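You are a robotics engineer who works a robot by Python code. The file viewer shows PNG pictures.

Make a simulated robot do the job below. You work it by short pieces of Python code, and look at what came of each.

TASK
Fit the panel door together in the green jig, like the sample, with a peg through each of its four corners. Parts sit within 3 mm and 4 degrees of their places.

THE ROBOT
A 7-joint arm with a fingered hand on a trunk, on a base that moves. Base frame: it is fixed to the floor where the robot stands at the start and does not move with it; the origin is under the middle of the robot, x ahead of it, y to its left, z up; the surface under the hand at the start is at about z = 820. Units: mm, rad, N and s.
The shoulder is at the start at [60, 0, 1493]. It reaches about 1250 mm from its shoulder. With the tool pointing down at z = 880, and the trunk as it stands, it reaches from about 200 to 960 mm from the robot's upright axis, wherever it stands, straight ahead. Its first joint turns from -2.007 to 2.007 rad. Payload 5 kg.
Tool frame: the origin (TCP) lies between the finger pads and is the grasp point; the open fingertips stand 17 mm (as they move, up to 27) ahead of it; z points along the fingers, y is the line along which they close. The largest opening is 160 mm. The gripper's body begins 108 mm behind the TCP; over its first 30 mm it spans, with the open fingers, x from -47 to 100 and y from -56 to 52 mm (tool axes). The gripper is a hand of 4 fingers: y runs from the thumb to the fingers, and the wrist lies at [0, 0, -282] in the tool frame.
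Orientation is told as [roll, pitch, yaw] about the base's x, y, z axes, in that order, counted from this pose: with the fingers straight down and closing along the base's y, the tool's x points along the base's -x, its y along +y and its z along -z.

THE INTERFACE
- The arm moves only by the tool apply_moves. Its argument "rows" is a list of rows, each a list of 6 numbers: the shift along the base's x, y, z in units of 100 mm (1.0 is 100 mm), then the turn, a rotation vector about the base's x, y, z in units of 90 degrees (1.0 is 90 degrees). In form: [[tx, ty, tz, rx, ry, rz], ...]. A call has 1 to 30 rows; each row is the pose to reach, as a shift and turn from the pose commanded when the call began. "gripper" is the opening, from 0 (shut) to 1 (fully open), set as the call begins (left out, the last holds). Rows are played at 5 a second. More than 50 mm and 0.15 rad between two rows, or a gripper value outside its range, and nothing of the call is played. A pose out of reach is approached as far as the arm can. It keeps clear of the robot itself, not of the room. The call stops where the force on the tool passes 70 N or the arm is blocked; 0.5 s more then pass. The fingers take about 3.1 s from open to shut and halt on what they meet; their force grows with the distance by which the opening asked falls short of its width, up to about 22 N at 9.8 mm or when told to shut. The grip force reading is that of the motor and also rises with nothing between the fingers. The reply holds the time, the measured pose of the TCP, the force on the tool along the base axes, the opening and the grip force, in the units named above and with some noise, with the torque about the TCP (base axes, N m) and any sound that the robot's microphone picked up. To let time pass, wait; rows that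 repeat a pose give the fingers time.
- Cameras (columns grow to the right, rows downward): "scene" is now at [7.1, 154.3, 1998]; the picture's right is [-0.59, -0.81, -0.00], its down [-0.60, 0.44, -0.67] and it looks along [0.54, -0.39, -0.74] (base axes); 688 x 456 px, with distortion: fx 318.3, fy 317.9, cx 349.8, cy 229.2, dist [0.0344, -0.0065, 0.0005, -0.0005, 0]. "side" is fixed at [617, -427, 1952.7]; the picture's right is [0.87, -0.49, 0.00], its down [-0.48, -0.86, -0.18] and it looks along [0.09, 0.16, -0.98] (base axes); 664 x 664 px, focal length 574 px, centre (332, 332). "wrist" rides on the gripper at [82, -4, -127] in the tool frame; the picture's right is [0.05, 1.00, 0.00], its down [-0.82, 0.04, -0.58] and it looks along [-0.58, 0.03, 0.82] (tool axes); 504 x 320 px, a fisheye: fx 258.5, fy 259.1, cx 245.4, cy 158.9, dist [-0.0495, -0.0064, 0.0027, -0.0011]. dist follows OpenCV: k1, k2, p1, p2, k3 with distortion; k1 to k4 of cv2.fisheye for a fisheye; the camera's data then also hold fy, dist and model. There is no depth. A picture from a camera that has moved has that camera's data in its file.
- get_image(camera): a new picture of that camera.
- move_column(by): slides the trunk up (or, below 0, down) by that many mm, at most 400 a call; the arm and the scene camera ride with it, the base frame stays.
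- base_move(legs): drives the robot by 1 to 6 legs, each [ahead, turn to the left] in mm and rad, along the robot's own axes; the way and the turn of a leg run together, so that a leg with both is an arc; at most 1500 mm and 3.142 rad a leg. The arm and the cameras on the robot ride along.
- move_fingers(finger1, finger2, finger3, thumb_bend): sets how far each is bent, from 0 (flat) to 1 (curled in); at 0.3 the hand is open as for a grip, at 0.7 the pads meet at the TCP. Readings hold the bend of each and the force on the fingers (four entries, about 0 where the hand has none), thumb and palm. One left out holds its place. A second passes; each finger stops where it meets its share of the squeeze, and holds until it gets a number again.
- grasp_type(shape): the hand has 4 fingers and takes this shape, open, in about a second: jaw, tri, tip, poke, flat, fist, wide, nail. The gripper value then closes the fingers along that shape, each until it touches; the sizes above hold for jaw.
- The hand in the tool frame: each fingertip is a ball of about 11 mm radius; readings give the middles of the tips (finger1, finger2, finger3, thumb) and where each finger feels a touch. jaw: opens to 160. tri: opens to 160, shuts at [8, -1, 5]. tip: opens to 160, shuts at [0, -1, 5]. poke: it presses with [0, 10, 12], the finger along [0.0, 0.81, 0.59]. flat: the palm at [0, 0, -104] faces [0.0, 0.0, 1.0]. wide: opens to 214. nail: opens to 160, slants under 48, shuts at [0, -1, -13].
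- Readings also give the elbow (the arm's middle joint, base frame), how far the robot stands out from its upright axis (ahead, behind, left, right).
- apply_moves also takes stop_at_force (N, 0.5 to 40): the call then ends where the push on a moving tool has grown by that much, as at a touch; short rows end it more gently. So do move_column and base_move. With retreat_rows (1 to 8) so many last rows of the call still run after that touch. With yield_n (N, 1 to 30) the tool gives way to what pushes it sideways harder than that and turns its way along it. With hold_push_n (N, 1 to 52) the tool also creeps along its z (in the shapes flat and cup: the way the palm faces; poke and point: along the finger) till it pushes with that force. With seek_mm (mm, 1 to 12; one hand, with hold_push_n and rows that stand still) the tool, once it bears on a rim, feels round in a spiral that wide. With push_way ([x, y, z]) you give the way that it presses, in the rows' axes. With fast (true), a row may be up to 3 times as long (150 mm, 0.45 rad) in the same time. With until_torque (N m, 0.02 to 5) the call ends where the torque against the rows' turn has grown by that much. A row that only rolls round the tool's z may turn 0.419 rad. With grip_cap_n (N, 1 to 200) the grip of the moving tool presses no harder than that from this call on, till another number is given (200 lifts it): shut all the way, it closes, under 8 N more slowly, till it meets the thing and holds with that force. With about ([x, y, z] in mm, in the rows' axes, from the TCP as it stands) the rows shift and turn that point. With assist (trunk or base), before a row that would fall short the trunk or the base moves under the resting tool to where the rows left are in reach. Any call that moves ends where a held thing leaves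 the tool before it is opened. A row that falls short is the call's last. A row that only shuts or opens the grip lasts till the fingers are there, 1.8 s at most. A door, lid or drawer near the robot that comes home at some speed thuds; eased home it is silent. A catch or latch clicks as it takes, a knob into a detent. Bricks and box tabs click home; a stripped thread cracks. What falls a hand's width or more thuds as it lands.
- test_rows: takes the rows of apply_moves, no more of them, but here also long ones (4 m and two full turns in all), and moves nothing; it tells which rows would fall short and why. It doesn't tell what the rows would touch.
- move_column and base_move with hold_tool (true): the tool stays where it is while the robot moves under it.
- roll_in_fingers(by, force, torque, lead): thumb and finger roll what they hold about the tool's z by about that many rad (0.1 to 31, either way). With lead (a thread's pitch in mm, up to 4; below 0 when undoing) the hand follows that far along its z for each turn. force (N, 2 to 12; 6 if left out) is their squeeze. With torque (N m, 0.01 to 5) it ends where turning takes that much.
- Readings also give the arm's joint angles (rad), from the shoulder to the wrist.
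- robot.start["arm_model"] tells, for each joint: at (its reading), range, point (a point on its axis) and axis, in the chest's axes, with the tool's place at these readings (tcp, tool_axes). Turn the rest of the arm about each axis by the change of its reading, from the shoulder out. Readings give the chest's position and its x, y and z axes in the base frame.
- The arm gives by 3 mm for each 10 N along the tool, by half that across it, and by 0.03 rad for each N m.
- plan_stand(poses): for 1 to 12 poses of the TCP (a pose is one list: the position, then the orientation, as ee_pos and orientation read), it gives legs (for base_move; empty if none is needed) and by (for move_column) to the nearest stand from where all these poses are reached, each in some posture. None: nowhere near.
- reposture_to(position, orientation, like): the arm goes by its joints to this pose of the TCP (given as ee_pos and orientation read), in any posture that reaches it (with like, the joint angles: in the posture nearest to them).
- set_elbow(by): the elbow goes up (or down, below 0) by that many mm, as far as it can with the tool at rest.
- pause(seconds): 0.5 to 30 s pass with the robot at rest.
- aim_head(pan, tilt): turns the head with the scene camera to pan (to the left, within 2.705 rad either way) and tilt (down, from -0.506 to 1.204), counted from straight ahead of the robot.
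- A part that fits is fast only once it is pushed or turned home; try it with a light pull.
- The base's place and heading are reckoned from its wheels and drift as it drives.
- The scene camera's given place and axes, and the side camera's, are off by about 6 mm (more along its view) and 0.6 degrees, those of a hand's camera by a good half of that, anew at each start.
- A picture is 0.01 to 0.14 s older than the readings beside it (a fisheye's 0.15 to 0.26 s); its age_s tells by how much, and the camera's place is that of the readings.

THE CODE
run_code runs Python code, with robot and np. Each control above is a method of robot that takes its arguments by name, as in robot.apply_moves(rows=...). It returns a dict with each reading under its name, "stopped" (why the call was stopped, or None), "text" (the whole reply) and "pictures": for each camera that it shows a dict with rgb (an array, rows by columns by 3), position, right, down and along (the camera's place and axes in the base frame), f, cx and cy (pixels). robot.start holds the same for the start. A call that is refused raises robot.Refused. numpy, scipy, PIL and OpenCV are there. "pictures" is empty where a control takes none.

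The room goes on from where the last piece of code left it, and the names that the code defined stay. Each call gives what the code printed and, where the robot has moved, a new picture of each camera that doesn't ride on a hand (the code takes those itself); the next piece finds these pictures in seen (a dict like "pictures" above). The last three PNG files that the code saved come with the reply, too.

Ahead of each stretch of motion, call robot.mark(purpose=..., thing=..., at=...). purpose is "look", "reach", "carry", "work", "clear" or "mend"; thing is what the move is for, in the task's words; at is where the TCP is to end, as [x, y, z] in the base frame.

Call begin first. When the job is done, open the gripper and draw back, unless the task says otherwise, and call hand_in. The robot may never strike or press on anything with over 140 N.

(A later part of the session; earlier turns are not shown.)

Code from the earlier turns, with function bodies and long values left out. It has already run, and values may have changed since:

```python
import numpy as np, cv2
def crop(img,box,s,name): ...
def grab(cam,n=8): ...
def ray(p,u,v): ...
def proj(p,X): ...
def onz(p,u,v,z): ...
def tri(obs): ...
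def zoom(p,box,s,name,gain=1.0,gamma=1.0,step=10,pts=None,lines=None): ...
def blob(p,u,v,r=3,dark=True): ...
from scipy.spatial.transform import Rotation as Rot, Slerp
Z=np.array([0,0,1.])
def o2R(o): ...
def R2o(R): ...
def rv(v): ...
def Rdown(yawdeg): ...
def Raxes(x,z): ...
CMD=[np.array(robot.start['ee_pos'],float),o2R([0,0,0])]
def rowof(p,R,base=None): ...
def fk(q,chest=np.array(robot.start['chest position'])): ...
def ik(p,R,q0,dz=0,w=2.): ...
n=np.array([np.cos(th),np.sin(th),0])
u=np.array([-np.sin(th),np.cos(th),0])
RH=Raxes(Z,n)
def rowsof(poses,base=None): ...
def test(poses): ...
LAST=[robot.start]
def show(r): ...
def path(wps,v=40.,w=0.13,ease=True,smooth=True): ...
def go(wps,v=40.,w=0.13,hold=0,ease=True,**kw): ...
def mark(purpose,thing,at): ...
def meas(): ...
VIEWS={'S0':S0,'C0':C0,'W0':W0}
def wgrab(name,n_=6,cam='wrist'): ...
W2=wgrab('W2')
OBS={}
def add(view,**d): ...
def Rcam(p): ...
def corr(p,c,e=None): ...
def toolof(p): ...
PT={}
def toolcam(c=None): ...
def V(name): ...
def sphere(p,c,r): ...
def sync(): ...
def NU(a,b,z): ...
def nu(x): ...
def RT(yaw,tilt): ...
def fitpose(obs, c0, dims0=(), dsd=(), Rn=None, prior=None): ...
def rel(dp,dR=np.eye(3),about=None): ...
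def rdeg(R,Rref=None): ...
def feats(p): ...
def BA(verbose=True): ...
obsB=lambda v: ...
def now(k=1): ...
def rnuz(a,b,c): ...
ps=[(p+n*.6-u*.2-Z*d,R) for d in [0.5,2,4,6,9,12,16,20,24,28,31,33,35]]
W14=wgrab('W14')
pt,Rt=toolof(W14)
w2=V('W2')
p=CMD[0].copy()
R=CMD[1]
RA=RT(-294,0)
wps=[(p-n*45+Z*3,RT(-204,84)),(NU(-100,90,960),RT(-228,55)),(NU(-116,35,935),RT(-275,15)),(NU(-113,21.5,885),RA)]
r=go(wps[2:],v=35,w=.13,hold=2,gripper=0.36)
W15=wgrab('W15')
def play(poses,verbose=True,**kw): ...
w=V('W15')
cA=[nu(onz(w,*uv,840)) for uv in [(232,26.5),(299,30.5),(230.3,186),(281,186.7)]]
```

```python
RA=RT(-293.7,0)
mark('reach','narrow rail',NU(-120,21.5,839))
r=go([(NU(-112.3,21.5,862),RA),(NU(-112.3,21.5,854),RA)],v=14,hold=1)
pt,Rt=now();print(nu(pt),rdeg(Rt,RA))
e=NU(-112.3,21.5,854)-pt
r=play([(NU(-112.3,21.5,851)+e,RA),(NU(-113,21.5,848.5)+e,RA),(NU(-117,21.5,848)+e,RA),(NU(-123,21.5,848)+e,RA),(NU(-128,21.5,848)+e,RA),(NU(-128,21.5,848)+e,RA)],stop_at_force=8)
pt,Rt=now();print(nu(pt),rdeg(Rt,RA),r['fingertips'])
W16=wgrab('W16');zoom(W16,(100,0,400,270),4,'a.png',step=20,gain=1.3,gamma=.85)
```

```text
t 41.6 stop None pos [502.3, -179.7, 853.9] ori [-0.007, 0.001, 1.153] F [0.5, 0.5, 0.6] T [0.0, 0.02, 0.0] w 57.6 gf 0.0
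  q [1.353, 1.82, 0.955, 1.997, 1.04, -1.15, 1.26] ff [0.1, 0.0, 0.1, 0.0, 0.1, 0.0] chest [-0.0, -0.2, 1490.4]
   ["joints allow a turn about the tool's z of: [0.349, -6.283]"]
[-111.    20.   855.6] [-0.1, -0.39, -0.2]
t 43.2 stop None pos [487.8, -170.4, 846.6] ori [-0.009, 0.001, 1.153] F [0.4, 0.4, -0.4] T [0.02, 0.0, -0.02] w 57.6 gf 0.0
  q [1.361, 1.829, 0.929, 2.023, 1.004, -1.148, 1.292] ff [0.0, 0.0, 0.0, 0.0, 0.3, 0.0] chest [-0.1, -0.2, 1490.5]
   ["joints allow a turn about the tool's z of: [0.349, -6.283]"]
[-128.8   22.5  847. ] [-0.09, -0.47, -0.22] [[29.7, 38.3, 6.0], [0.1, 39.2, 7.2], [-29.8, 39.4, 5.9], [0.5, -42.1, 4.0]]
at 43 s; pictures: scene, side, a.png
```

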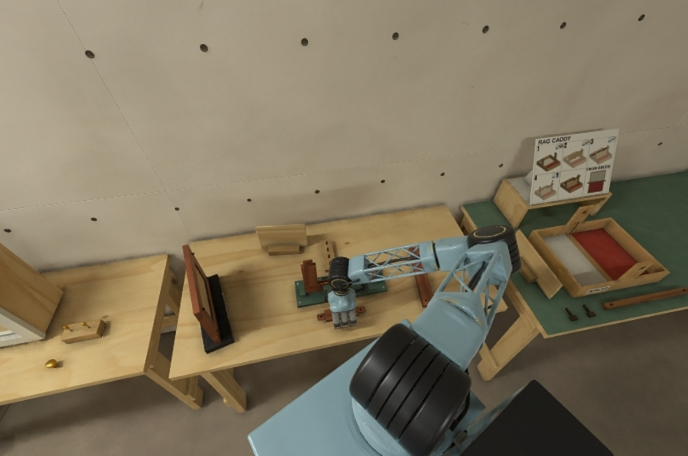

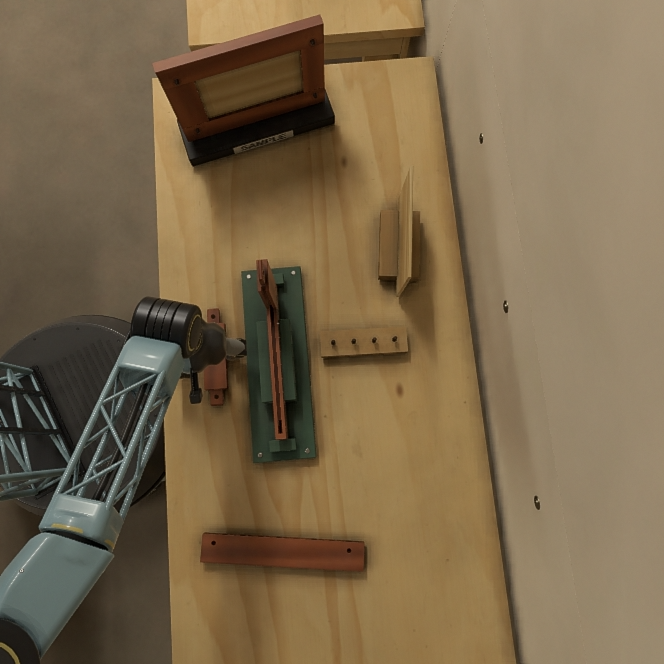

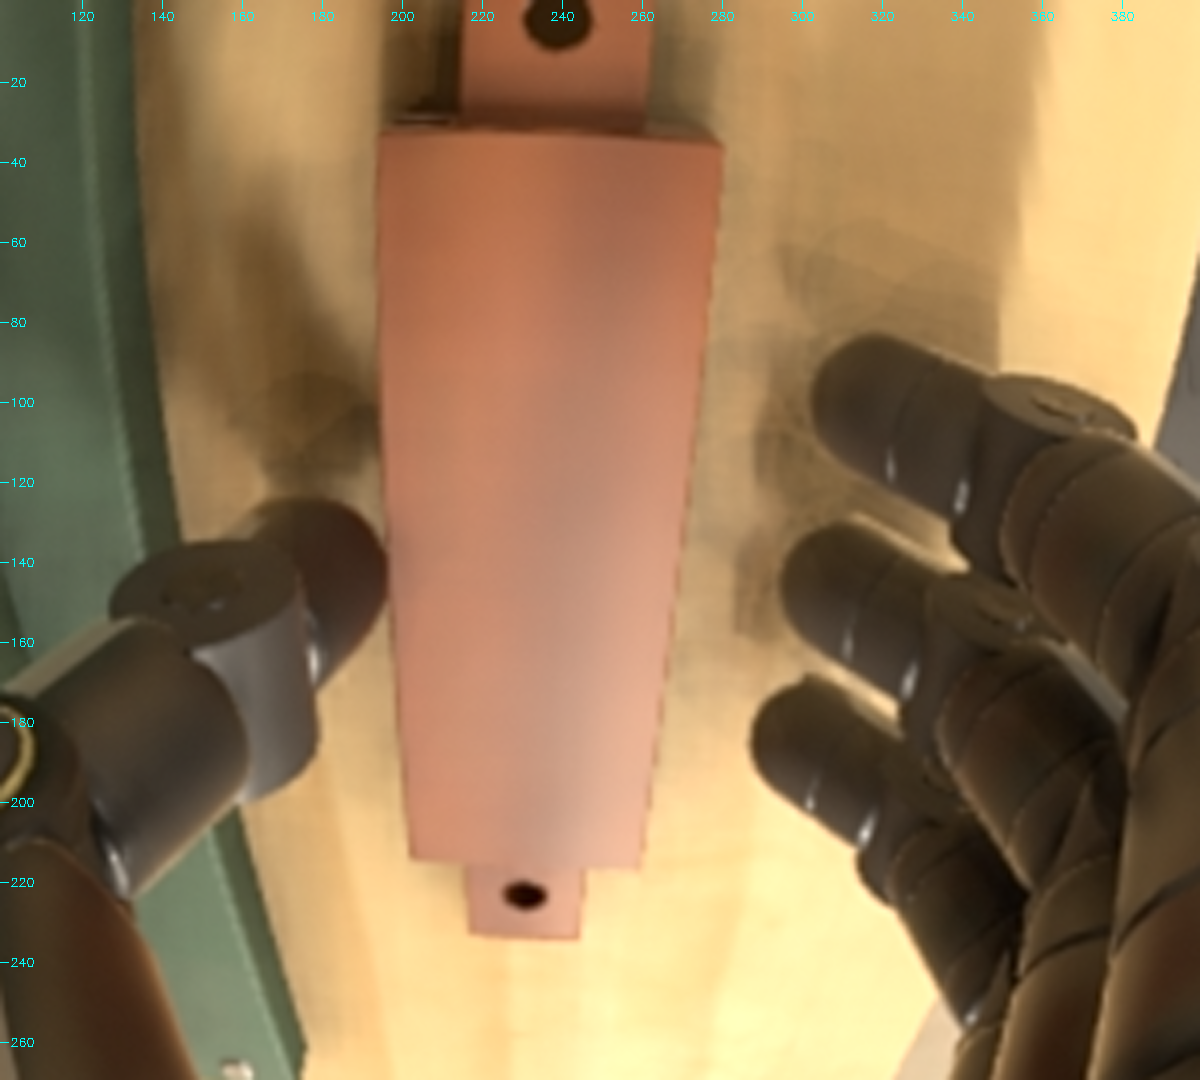

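```python
w=V('W16');cA=np.array([nu(onz(w,*uv,840)) for uv in [(194.7,33),(280.3,35.7),(202.2,214),(259.3,216.3)]]);print(cA,cA.mean(0))
pt,Rt=now();RA2=rnuz(0,.8,0)@RA
tg=NU(cA.mean(0)[0]-1.8,21.5,838.3)
dR=RA2@Rt.T;c0,R1=CMD[0].copy(),dR@CMD[1]
d=tg-pt
r=play([(c0+d*[1,1,0.1],R1),(c0+d*[1,1,.6],R1),(c0+d,R1),(c0+d,R1)])
pt,Rt=now();print(nu(pt),rdeg(Rt,RA))
```

```text
[[-100.6  -42.1  840. ]
 [-143.5  -42.1  840. ]
 [ -99.2   85.6  840. ]
 [-142.2   85.7  840. ]] [-121.4   21.8  840. ]
t 44.1 stop None pos [492.6, -173.3, 840.0] ori [0.012, -0.003, 1.162] F [0.5, 0.4, 0.1] T [-0.02, -0.08, -0.01] w 57.2 gf 0.1
  q [1.349, 1.831, 0.929, 1.986, 1.038, -1.133, 1.251] ff [0.1, 0.0, 0.0, 0.0, 1.7, 0.0] chest [-0.4, -0.0, 1490.6]
   ['touch: [-, -, -, [1.5, -45.9, 17.6]]', "joints allow a turn about the tool's z of: [0.349, -6.283]"]
[-123.3   21.   838.7] [0.1, 0.71, 0.42]
at 44 s; pictures: scene, side
```

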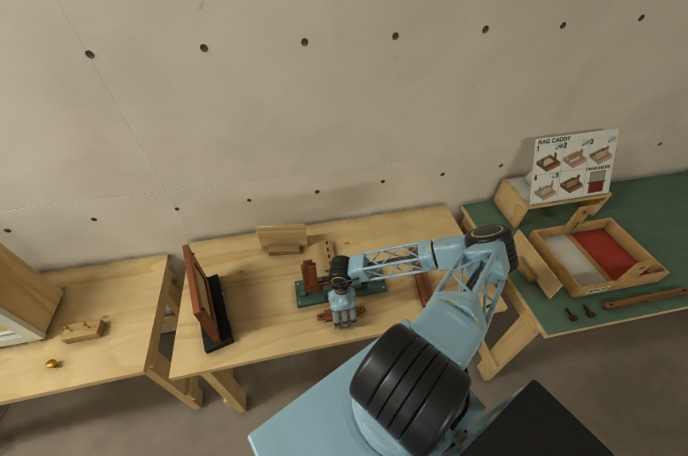

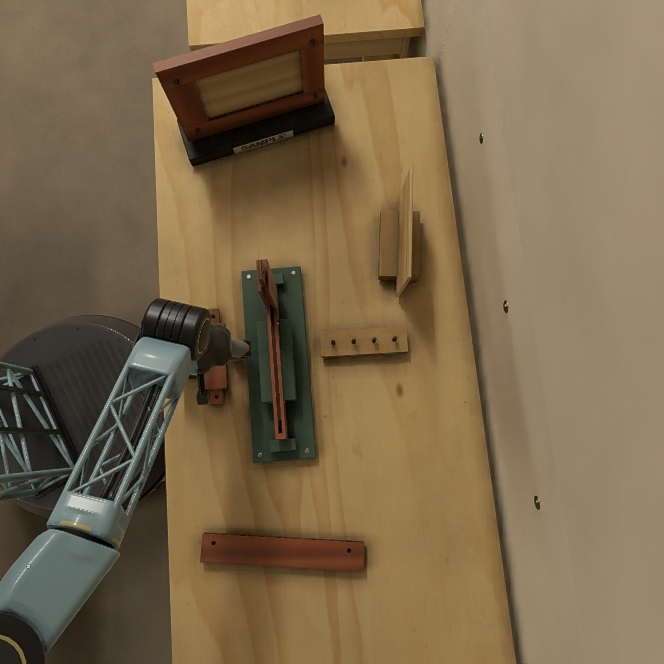

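```python
r=play([(CMD[0],CMD[1])]*7,gripper=0.0)
print(r['fingertips'])
W17=wgrab('W17');zoom(W17,(150,0,330,250),5,'a.png',step=10,gain=1.3,gamma=.85)
ptA,RtA=now();print(nu(ptA),rdeg(RtA,RA))
```

```text
t 46.3 stop None pos [492.2, -173.2, 839.6] ori [0.01, -0.003, 1.161] F [0.3, 0.3, 2.6] T [-0.03, -0.06, -0.03] w 39.1 gf 21.9
  q [1.351, 1.833, 0.927, 1.986, 1.035, -1.133, 1.255] ff [6.1, 7.3, 6.3, 0.0, 22.0, 0.0] chest [-0.3, -0.1, 1490.5]
   ['mean force: [0.65, -0.34, 2.98]', 'touch: [[29.8, 19.3, 6.3], [0.5, 18.9, 5.3], [-30.1, 19.2, 5.5], [-0.3, -26.1, 5.3]]', "joints allow a turn about the tool's z of: [0.349, -6.283]"]
[[30.4, 28.0, 6.1], [0.0, 26.8, 5.9], [-30.0, 27.5, 5.8], [0.2, -33.6, 3.7]]
[-123.6   20.4  838.1] [0.08, 0.64, 0.26]
at 46 s; pictures: scene, side, a.png
```

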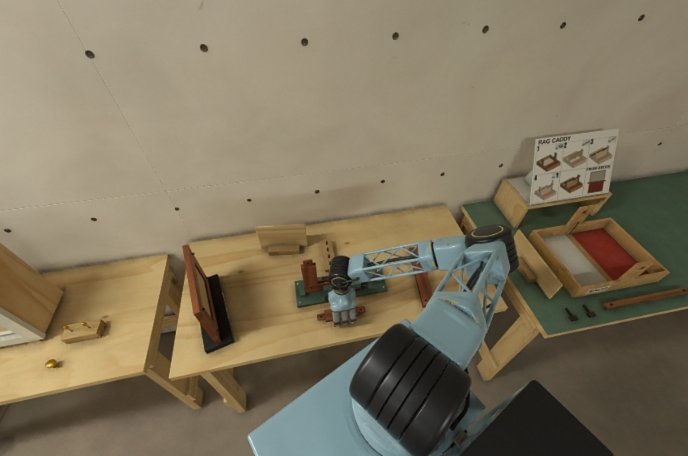

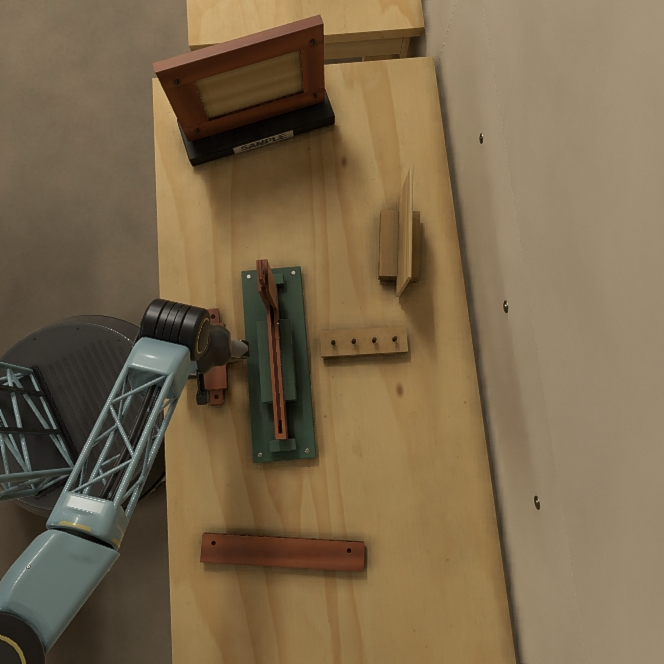

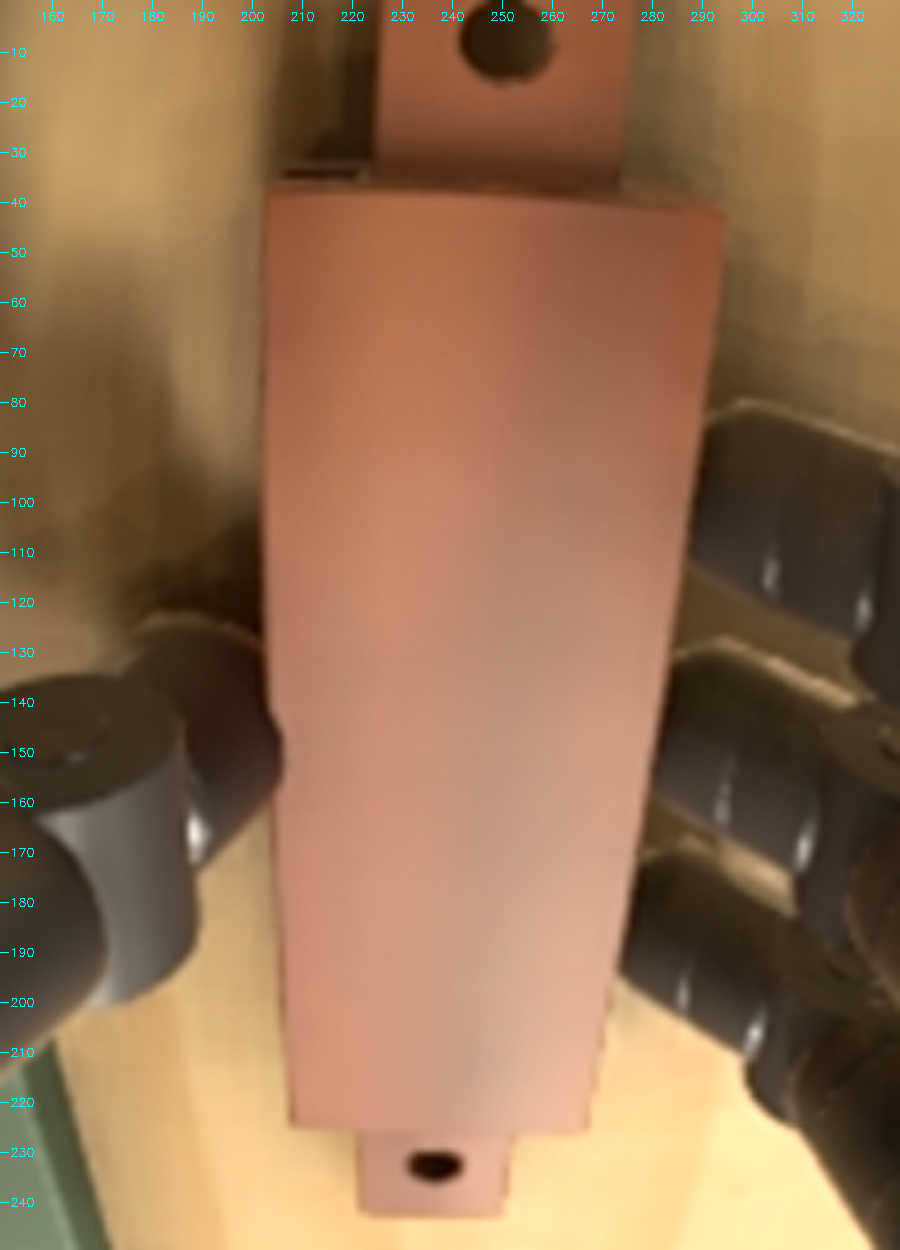

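```python
w=V('W17');cA=np.array([onz(w,*uv,840) for uv in [(202.7,38.3),(294.6,42.5),(207.8,225),(267,226.3)]]);print(np.array([nu(c) for c in cA]))
c=cA.mean(0)-Z*10;ax=cA[0]+cA[1]-cA[2]-cA[3];ax/=np.linalg.norm(ax)
Robj=Raxes(ax,-Z);RinA=RtA.T@Robj;cinA=RtA.T@(c-ptA);print(cinA,np.degrees(Rot.from_matrix(RinA).as_rotvec()).round(2))
RHA=rnuz(0,0,.15)@RH@RinA.T
tgA=NU(1.2,-127.2,887.7+94+9)-RHA@cinA;print(nu(tgA),rdeg(RHA))
mark('carry','narrow rail',tgA-Z*38)
p=CMD[0].copy();R=CMD[1]
ps=[(p+Z*d,R) for d in (5,14,28)];CMD0=list(CMD)
CMD[0]=ps[-1][0]
ps+=path([(NU(-122,10,915),RT(-290,2)),(NU(-105,-30,985),RT(-268,22)),(NU(-45,-105,1012),RT(-225,60)),(tgA+Z*10,RHA),(tgA,RHA)],v=30,w=.12)
CMD[0]=CMD0[0]
ps+=[ps[-1]]*2
test(ps[::2])
r=play(ps)
W18=wgrab('W18');zoom(W18,(0,0,504,320),3,'a.png',step=20,gain=1.3,gamma=.85)
zoom(W18,(170,200,310,305),10,'b.png',gain=1.6,gamma=.8)
pt,Rt=now();print(nu(pt),rdeg(Rt),'tip',nu(pt+Rt@(cinA+RinA@[-94,0,0])))
```

```text
[[-100.5  -42.6  840. ]
 [-143.6  -42.8  840. ]
 [ -99.6   85.2  840. ]
 [-143.    85.   840. ]]
[-0.8 -2.   8.1] [0.6 0.1 0.9]
[  -6.9 -129.1  991.6] [-0.9, 0.08, -0.49]
every row is in reach
t 51.8 stop None pos [537.3, -359.0, 992.8] ori [1.689, 1.559, -1.869] F [0.3, 0.2, -0.9] T [0.0, -0.01, -0.01] w 39.4 gf 22.2
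  q [1.515, 1.773, 0.442, 1.993, -1.012, -1.484, 0.806] ff [6.1, 7.6, 6.3, 0.0, 20.2, 0.0] chest [-0.0, -1.2, 1488.8]
   ['mean force: [-0.08, -0.25, -0.82]', 'touch: [[30.6, 20.1, 6.0], [-0.7, 19.4, 6.3], [-30.5, 18.9, 5.6], [0.1, -25.3, 4.4]]', "joints allow a turn about the tool's z of: [1.396, -4.363]"]
[  -6.8 -130.   993. ] [-0.62, 0.04, -0.06] tip [   1.3 -127.6  898.1]
at 52 s; pictures: scene, side, a.png, b.png
```

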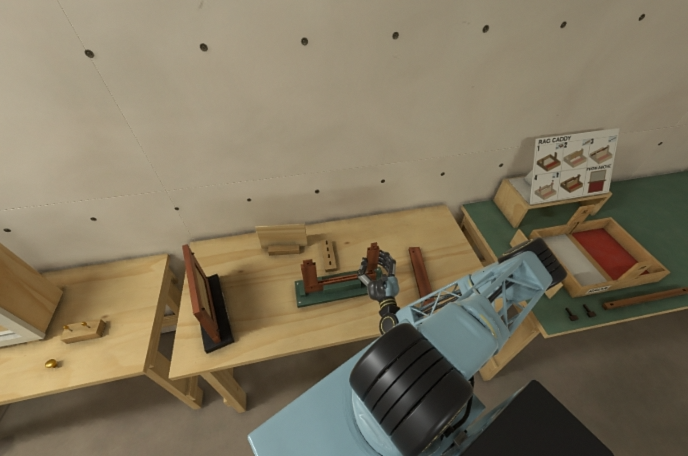

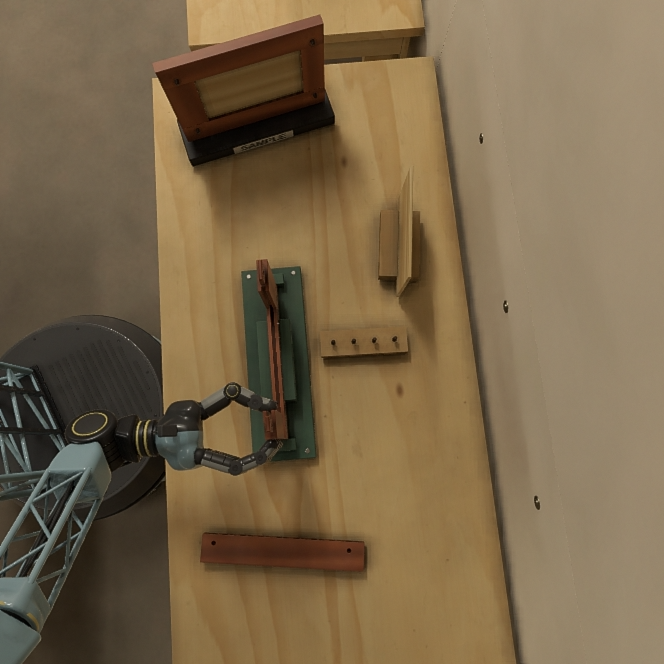

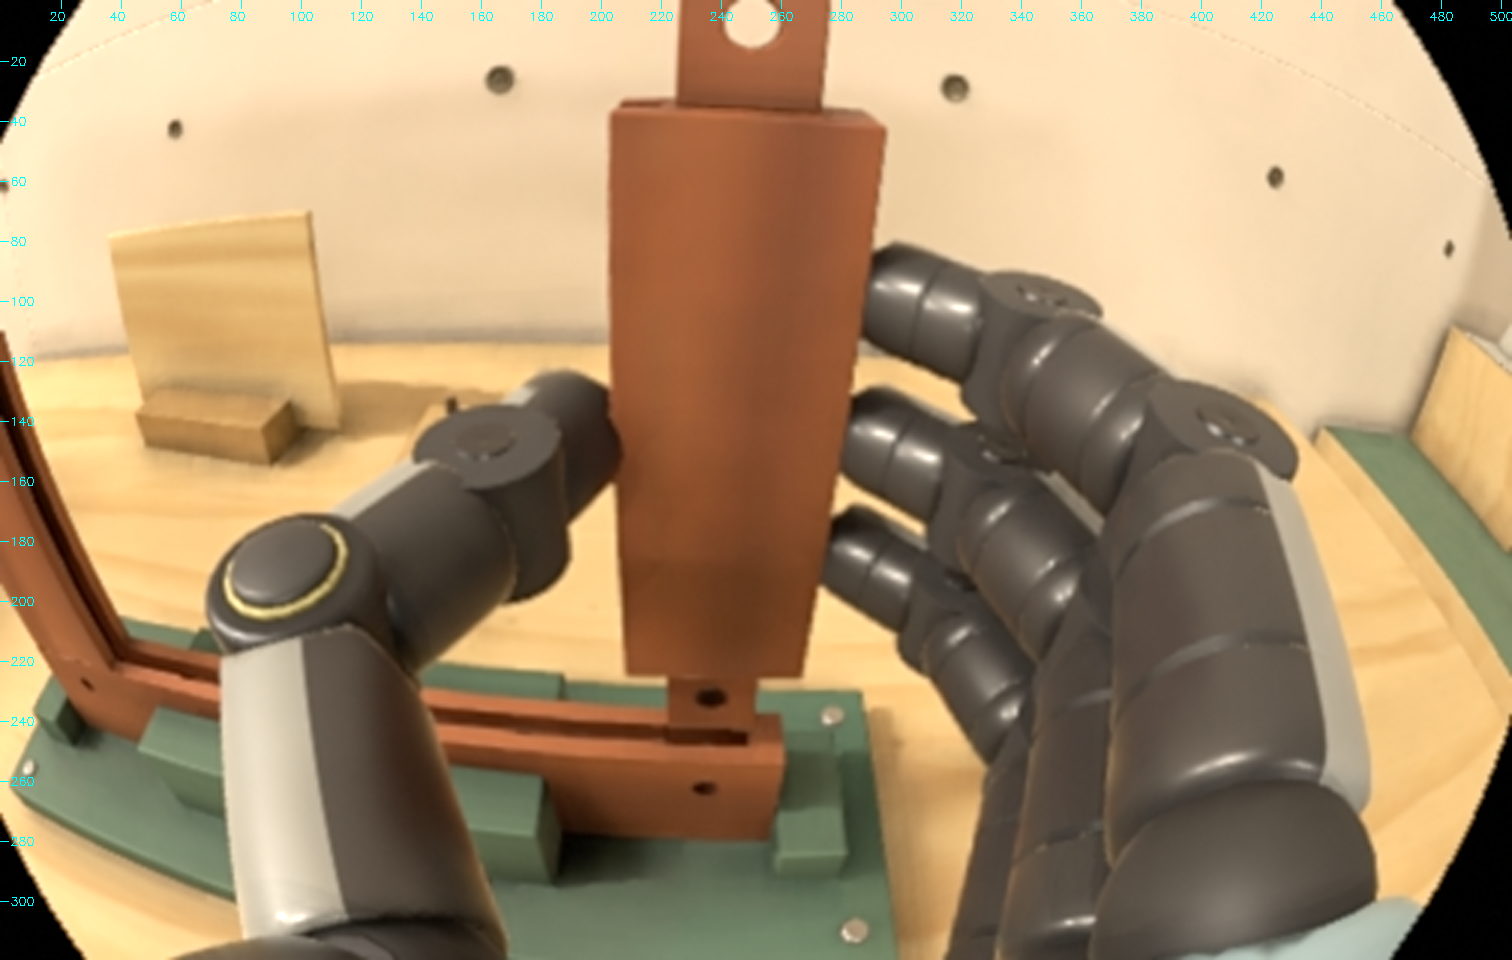

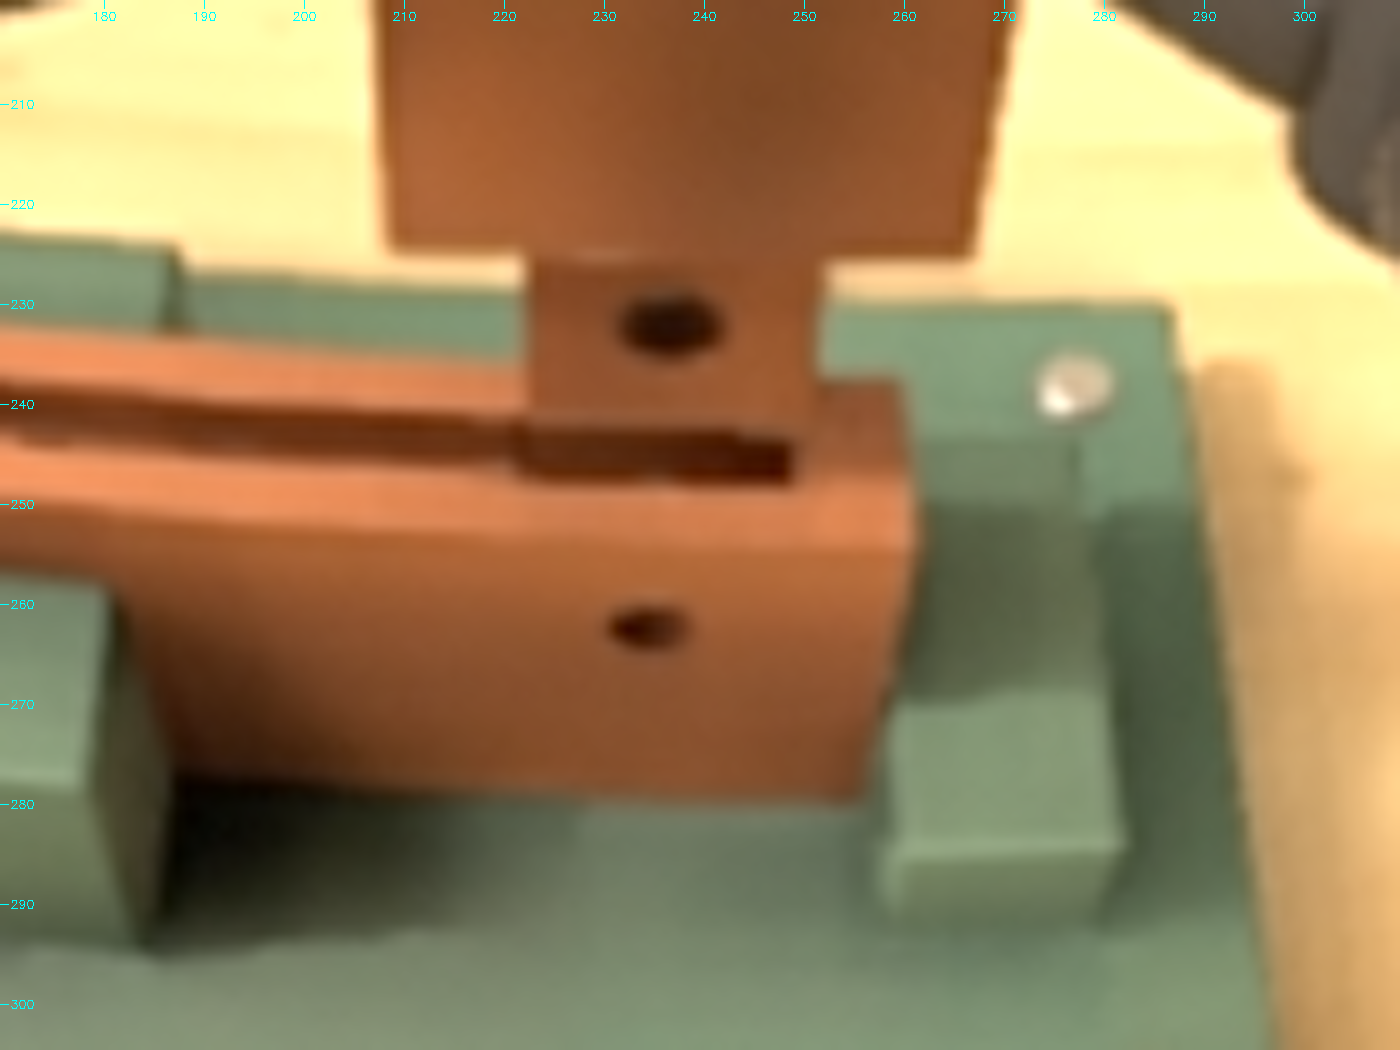

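```python
add('W18',s3=blob(W18,284.5,309.5,7,False),s4=(277.2,238.2),Rf=(261.3,254.2),Rb=(259.6,237.4),mRf=(249,248.2),hR=(234.6,262.4),hL=blob(W18,29,227.5,4),s1=blob(W18,9.3,255.3,3,False))
add('W13',s2=(187.7,231.2),Lf=(203.3,248.2),Lb=(205,230.2),hL=(236.3,258))
add('W14',s2=(184,213.6),s1=(170,292.2),hL=(236.9,238.9))
BA()
for k in ['Lf','Lb','Rf','Rb','mLf','mLb','mRf','mRb','hL','hR']: print(k,nu(PT[k]))
w=V('W18')
obsA=lambda v:[(v,lambda W,L:(W/2,-10,L/2),(202.7,38.0)),(v,lambda W,L:(-W/2,-10,L/2),(294.8,42.3)),(v,lambda W,L:(W/2,-10,-L/2),(208.3,224.7)),(v,lambda W,L:(-W/2,-10,-L/2),(267.2,225.5)),
(v,lambda W,L:(0,-3.5,-L/2-15),(236.7,232.2)),(v,lambda W,L:(0,-3.5,L/2+15),(250.5,7))]
cR,RR,dm=fitpose(obsA('W18'),NU(1,-127,992),(44,130),(.5,.5));print('tip',nu(cR+RR@Z*-94))
pt,Rt=toolof(W18);print('in hand',Rt.T@(cR-pt))
cR,RR,dm=fitpose(obsB('W14'),NU(1,127,954),(55.3,130),(.5,.5));print('tipB',nu(cR+RR@Z*-94))
pt,Rt=toolof(VIEWS['W14']);print('in hand',Rt.T@(cR-pt))
```

```text
C0 rms 0.16 []
S0 rms 0.22 []
S1 rms 0.15 []
W0 rms 0.17 []
W1 rms 0.25 []
W10 rms 0.16 []
W12 rms 0.30 [('Lb', [0.2, -0.8])]
W13 rms 0.26 []
W14 rms 0.51 [('s1', [-0.7, 1.0])]
W15 rms 0.74 [('s1', [0.1, -2.0])]
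W18 rms 0.28 []
W2 rms 0.28 [('s2', [0.4, 1.2])]
W3 rms 0.20 []
W4 rms 0.23 []
W5 rms 0.47 []
W6 rms 0.36 [('s1', [0.3, -0.8])]
W7 rms 0.32 [('s1', [-0.8, 0.3])]
W8 rms 0.43 [('s1', [-0.1, 0.8])]
{'wrist': array([-0.8, -1.2,  3.4, -0.8,  2.2, 10.2]), 'side': array([-0.9, -4.6, -1.8, -2. ,  1. , -6.1]), 'scene': array([  0.4,   1.7, -13.7,  -5.9,   9.6,  -5. ])}
sd [0.4 0.5 0.5 1.8 1.1 1.2]
Lf [ -8.8 150.9 888.2]
Lb [ 10.7 151.2 887.9]
Rf [  -7.7 -149.4  888.1]
Rb [  11.9 -149.3  886.9]
mLf [ -3.  141.  888.2]
mLb [  4.3 141.2 888.4]
mRf [  -2.2 -139.4  888.2]
mRb [   5.4 -139.5  888.5]
hL [ -8.7 123.1 873.9]
hR [  -8.2 -127.   873.7]
res px [-0.2, -0.6, 0.2, -0.1, 0.0, 0.6, -0.2, 0.3, 0.2, -0.9, -0.0, 0.7]
centre nu [   1.3 -128.   991.3] rot about n,u,z deg [0.13, -0.52, 2.0] dims [ 43.5 129.8] sd [ 0.5  0.3  0.3  2.9  5.3 10.6  0.3  0.5]
tip [   2.2 -127.8  897.3]
in hand [-1.6 -2.   8.1]
res px [0.1, -0.5, -0.0, 0.1, 0.0, 0.4, -0.0, 0.4, 0.3, -0.7, -0.0, 0.7, -0.3, -0.3]
centre nu [  1.7 123.2 953.2] rot about n,u,z deg [0.17, -0.32, 0.07] dims [ 55.2 129.7] sd [0.5 0.2 0.3 2.4 4.4 7.2 0.3 0.5]
tipB [  2.2 123.5 859.2]
in hand [-1.1 -4.2  7.4]
at 52 s; pictures: none, as the robot has not moved
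```

```python
tip=NU(1.7,-127.9,897.5)
r=go([rel(NU(1.7,-127.0,890.3)-tip,rnuz(-.15,0.1,-1.2),tip)],v=6,hold=2)
W19=wgrab('W19');zoom(W19,(170,200,310,305),10,'b.png',gain=1.8,gamma=.8)
pt,Rt=now();print(nu(pt),rdeg(Rt),'tip',nu(pt+Rt@(cinA+RinA@[-94,0,0])))
```

```text
t 52.7 stop None pos [537.5, -357.4, 985.3] ori [1.637, 1.56, -1.945] F [0.1, 0.7, 0.1] T [-0.02, 0.0, 0.0] w 39.4 gf 22.4
  q [1.511, 1.794, 0.447, 1.979, -0.998, -1.496, 0.796] ff [6.1, 7.7, 6.4, 0.0, 20.2, 0.0] chest [-0.1, -1.3, 1488.8]
   ['mean force: [-0.18, 0.19, -0.9]', 'touch: [[30.5, 19.4, 5.8], [0.4, 19.0, 5.9], [-30.0, 18.7, 6.2], [-0.5, -24.9, 3.8]]', "joints allow a turn about the tool's z of: [1.047, -4.363]"]
[  -5.9 -129.8  985.2] [-0.71, -0.11, -1.23] tip [   2.5 -127.6  890.4]
at 53 s; pictures: scene, side, b.png
```

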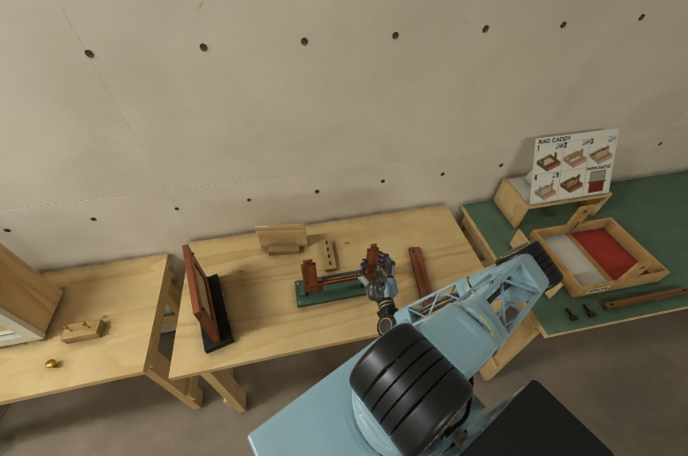

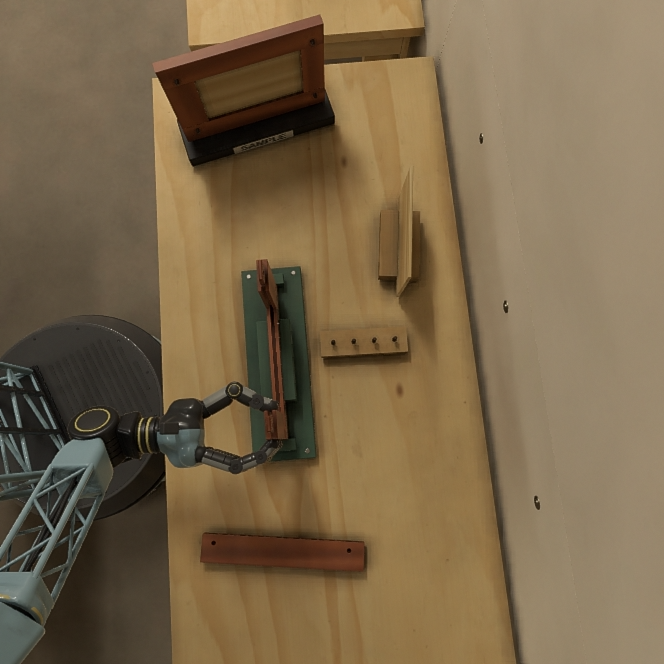

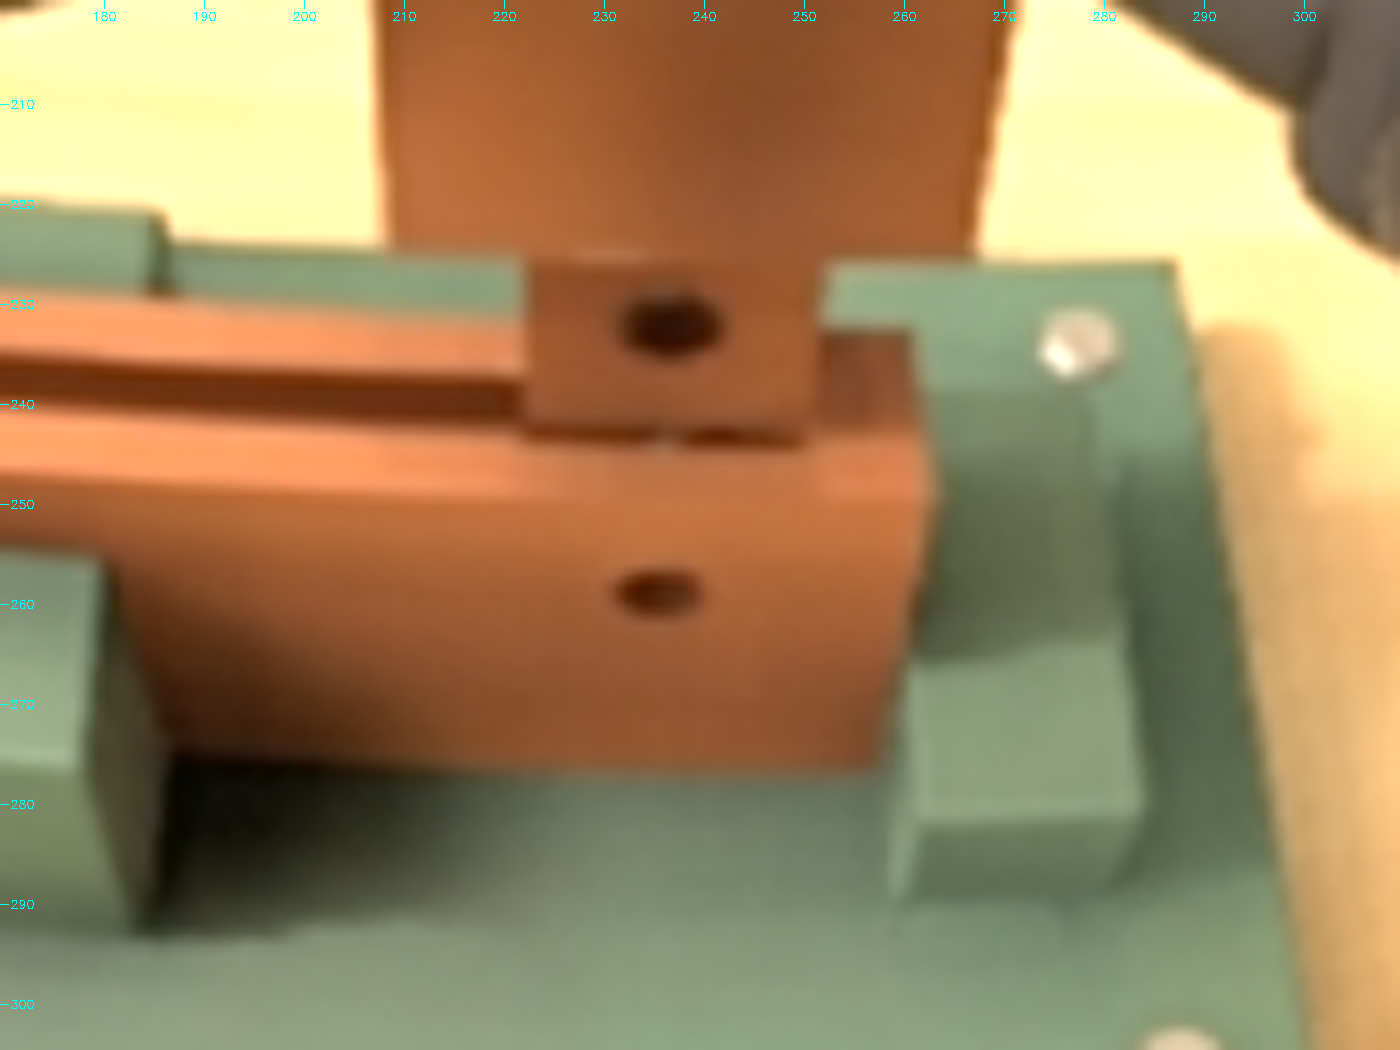

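```python
p,R=CMD[0].copy(),CMD[1]
mark('work','narrow rail',now()[0]-Z*32)
ps=[(p-n*.3+u*.6-Z*d,R) for d in [0.5,2,4,6,9,12,16,20,24,28,31,33,35,36]]
r=play(ps,stop_at_force=7)
W20=wgrab('W20');zoom(W20,(160,180,320,305),8,'a.png',gain=1.8,gamma=.8)
pt,Rt=now();print(nu(pt),rdeg(Rt),'tip',nu(pt+Rt@(cinA+RinA@[-94,0,0])))
```

```text
t 55.9 stop stopped in row 14: the force on the tool changed by as much as was asked; the commanded pose now lies on the row's line, as far along as the tool got pos [538.0, -357.8, 953.1] ori [1.736, 1.559, -1.845] F [0.8, -0.6, 3.0] T [-0.03, -0.01, -0.02] w 39.4 gf 21.6
  q [1.497, 1.843, 0.429, 1.908, -1.016, -1.499, 0.822] ff [6.4, 8.7, 6.7, 0.0, 21.1, 0.1] chest [-0.4, -1.0, 1488.7]
   ['touch: [[29.9, 20.1, 5.7], [0.3, 18.4, 6.4], [-29.9, 18.9, 6.2], [0.0, -25.5, 4.5]]', "joints allow a turn about the tool's z of: [0.698, -4.363]", "stopped in row 14: the force on the tool changed by as much as was asked; the commanded pose now lies on the row's line, as far along as the tool got"]
[  -7.2 -129.8  954.5] [-0.72, -0.12, -1.18] tip [   1.2 -127.7  859.7]
at 56 s; pictures: scene, side, a.png
```

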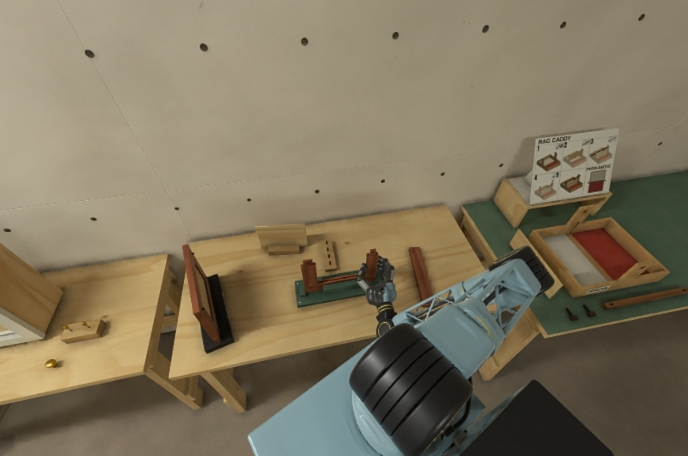

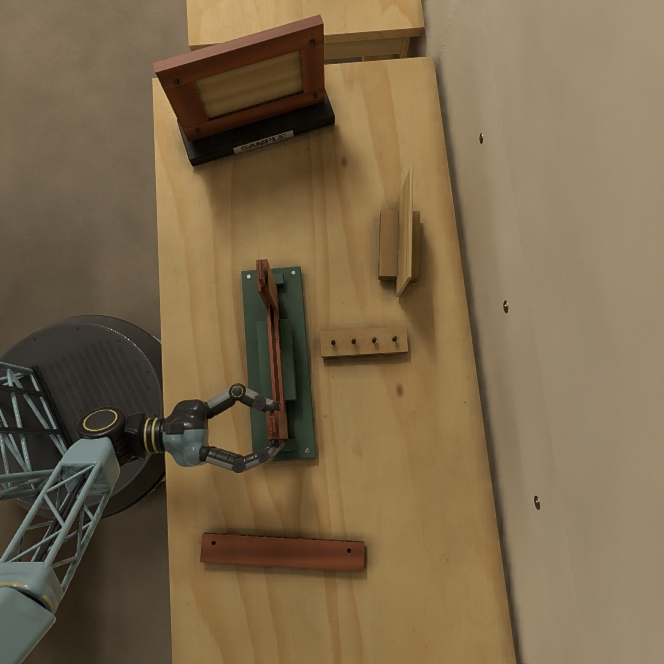

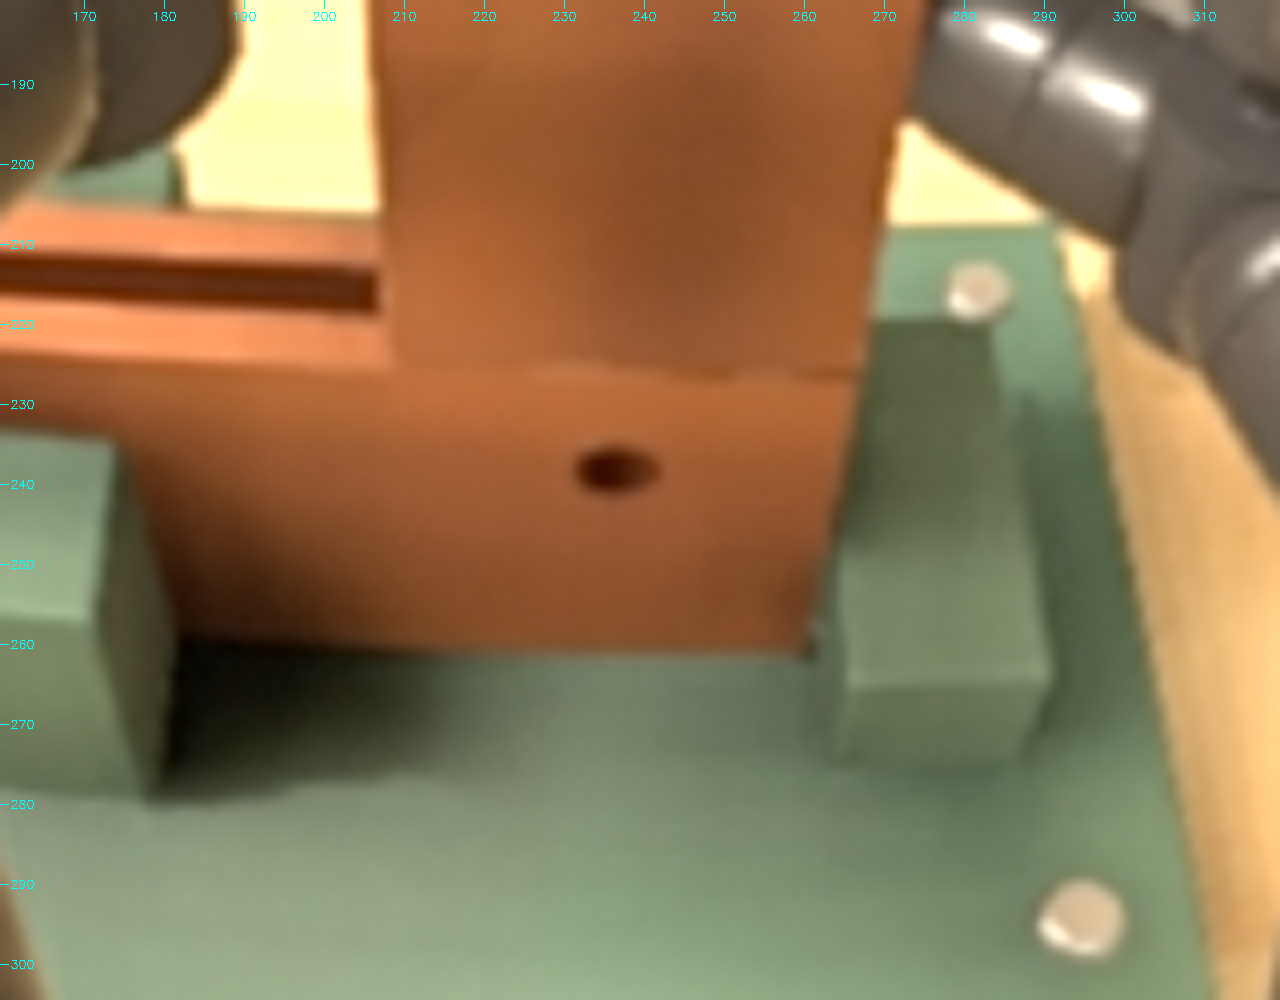

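```python
zoom(W18,(25,60,125,165),10,'a.png',gain=1.0,gamma=1.3)
zoom(W2,(180,215,315,320),10,'b.png',gain=1.3,gamma=1.2)
S3=wgrab('S3',10,'side')
zoom(S3,(370,155,430,305),8,'c.png',gain=1.4,gamma=1.3)
```

```text
at 56 s; pictures: a.png, b.png, c.png
```

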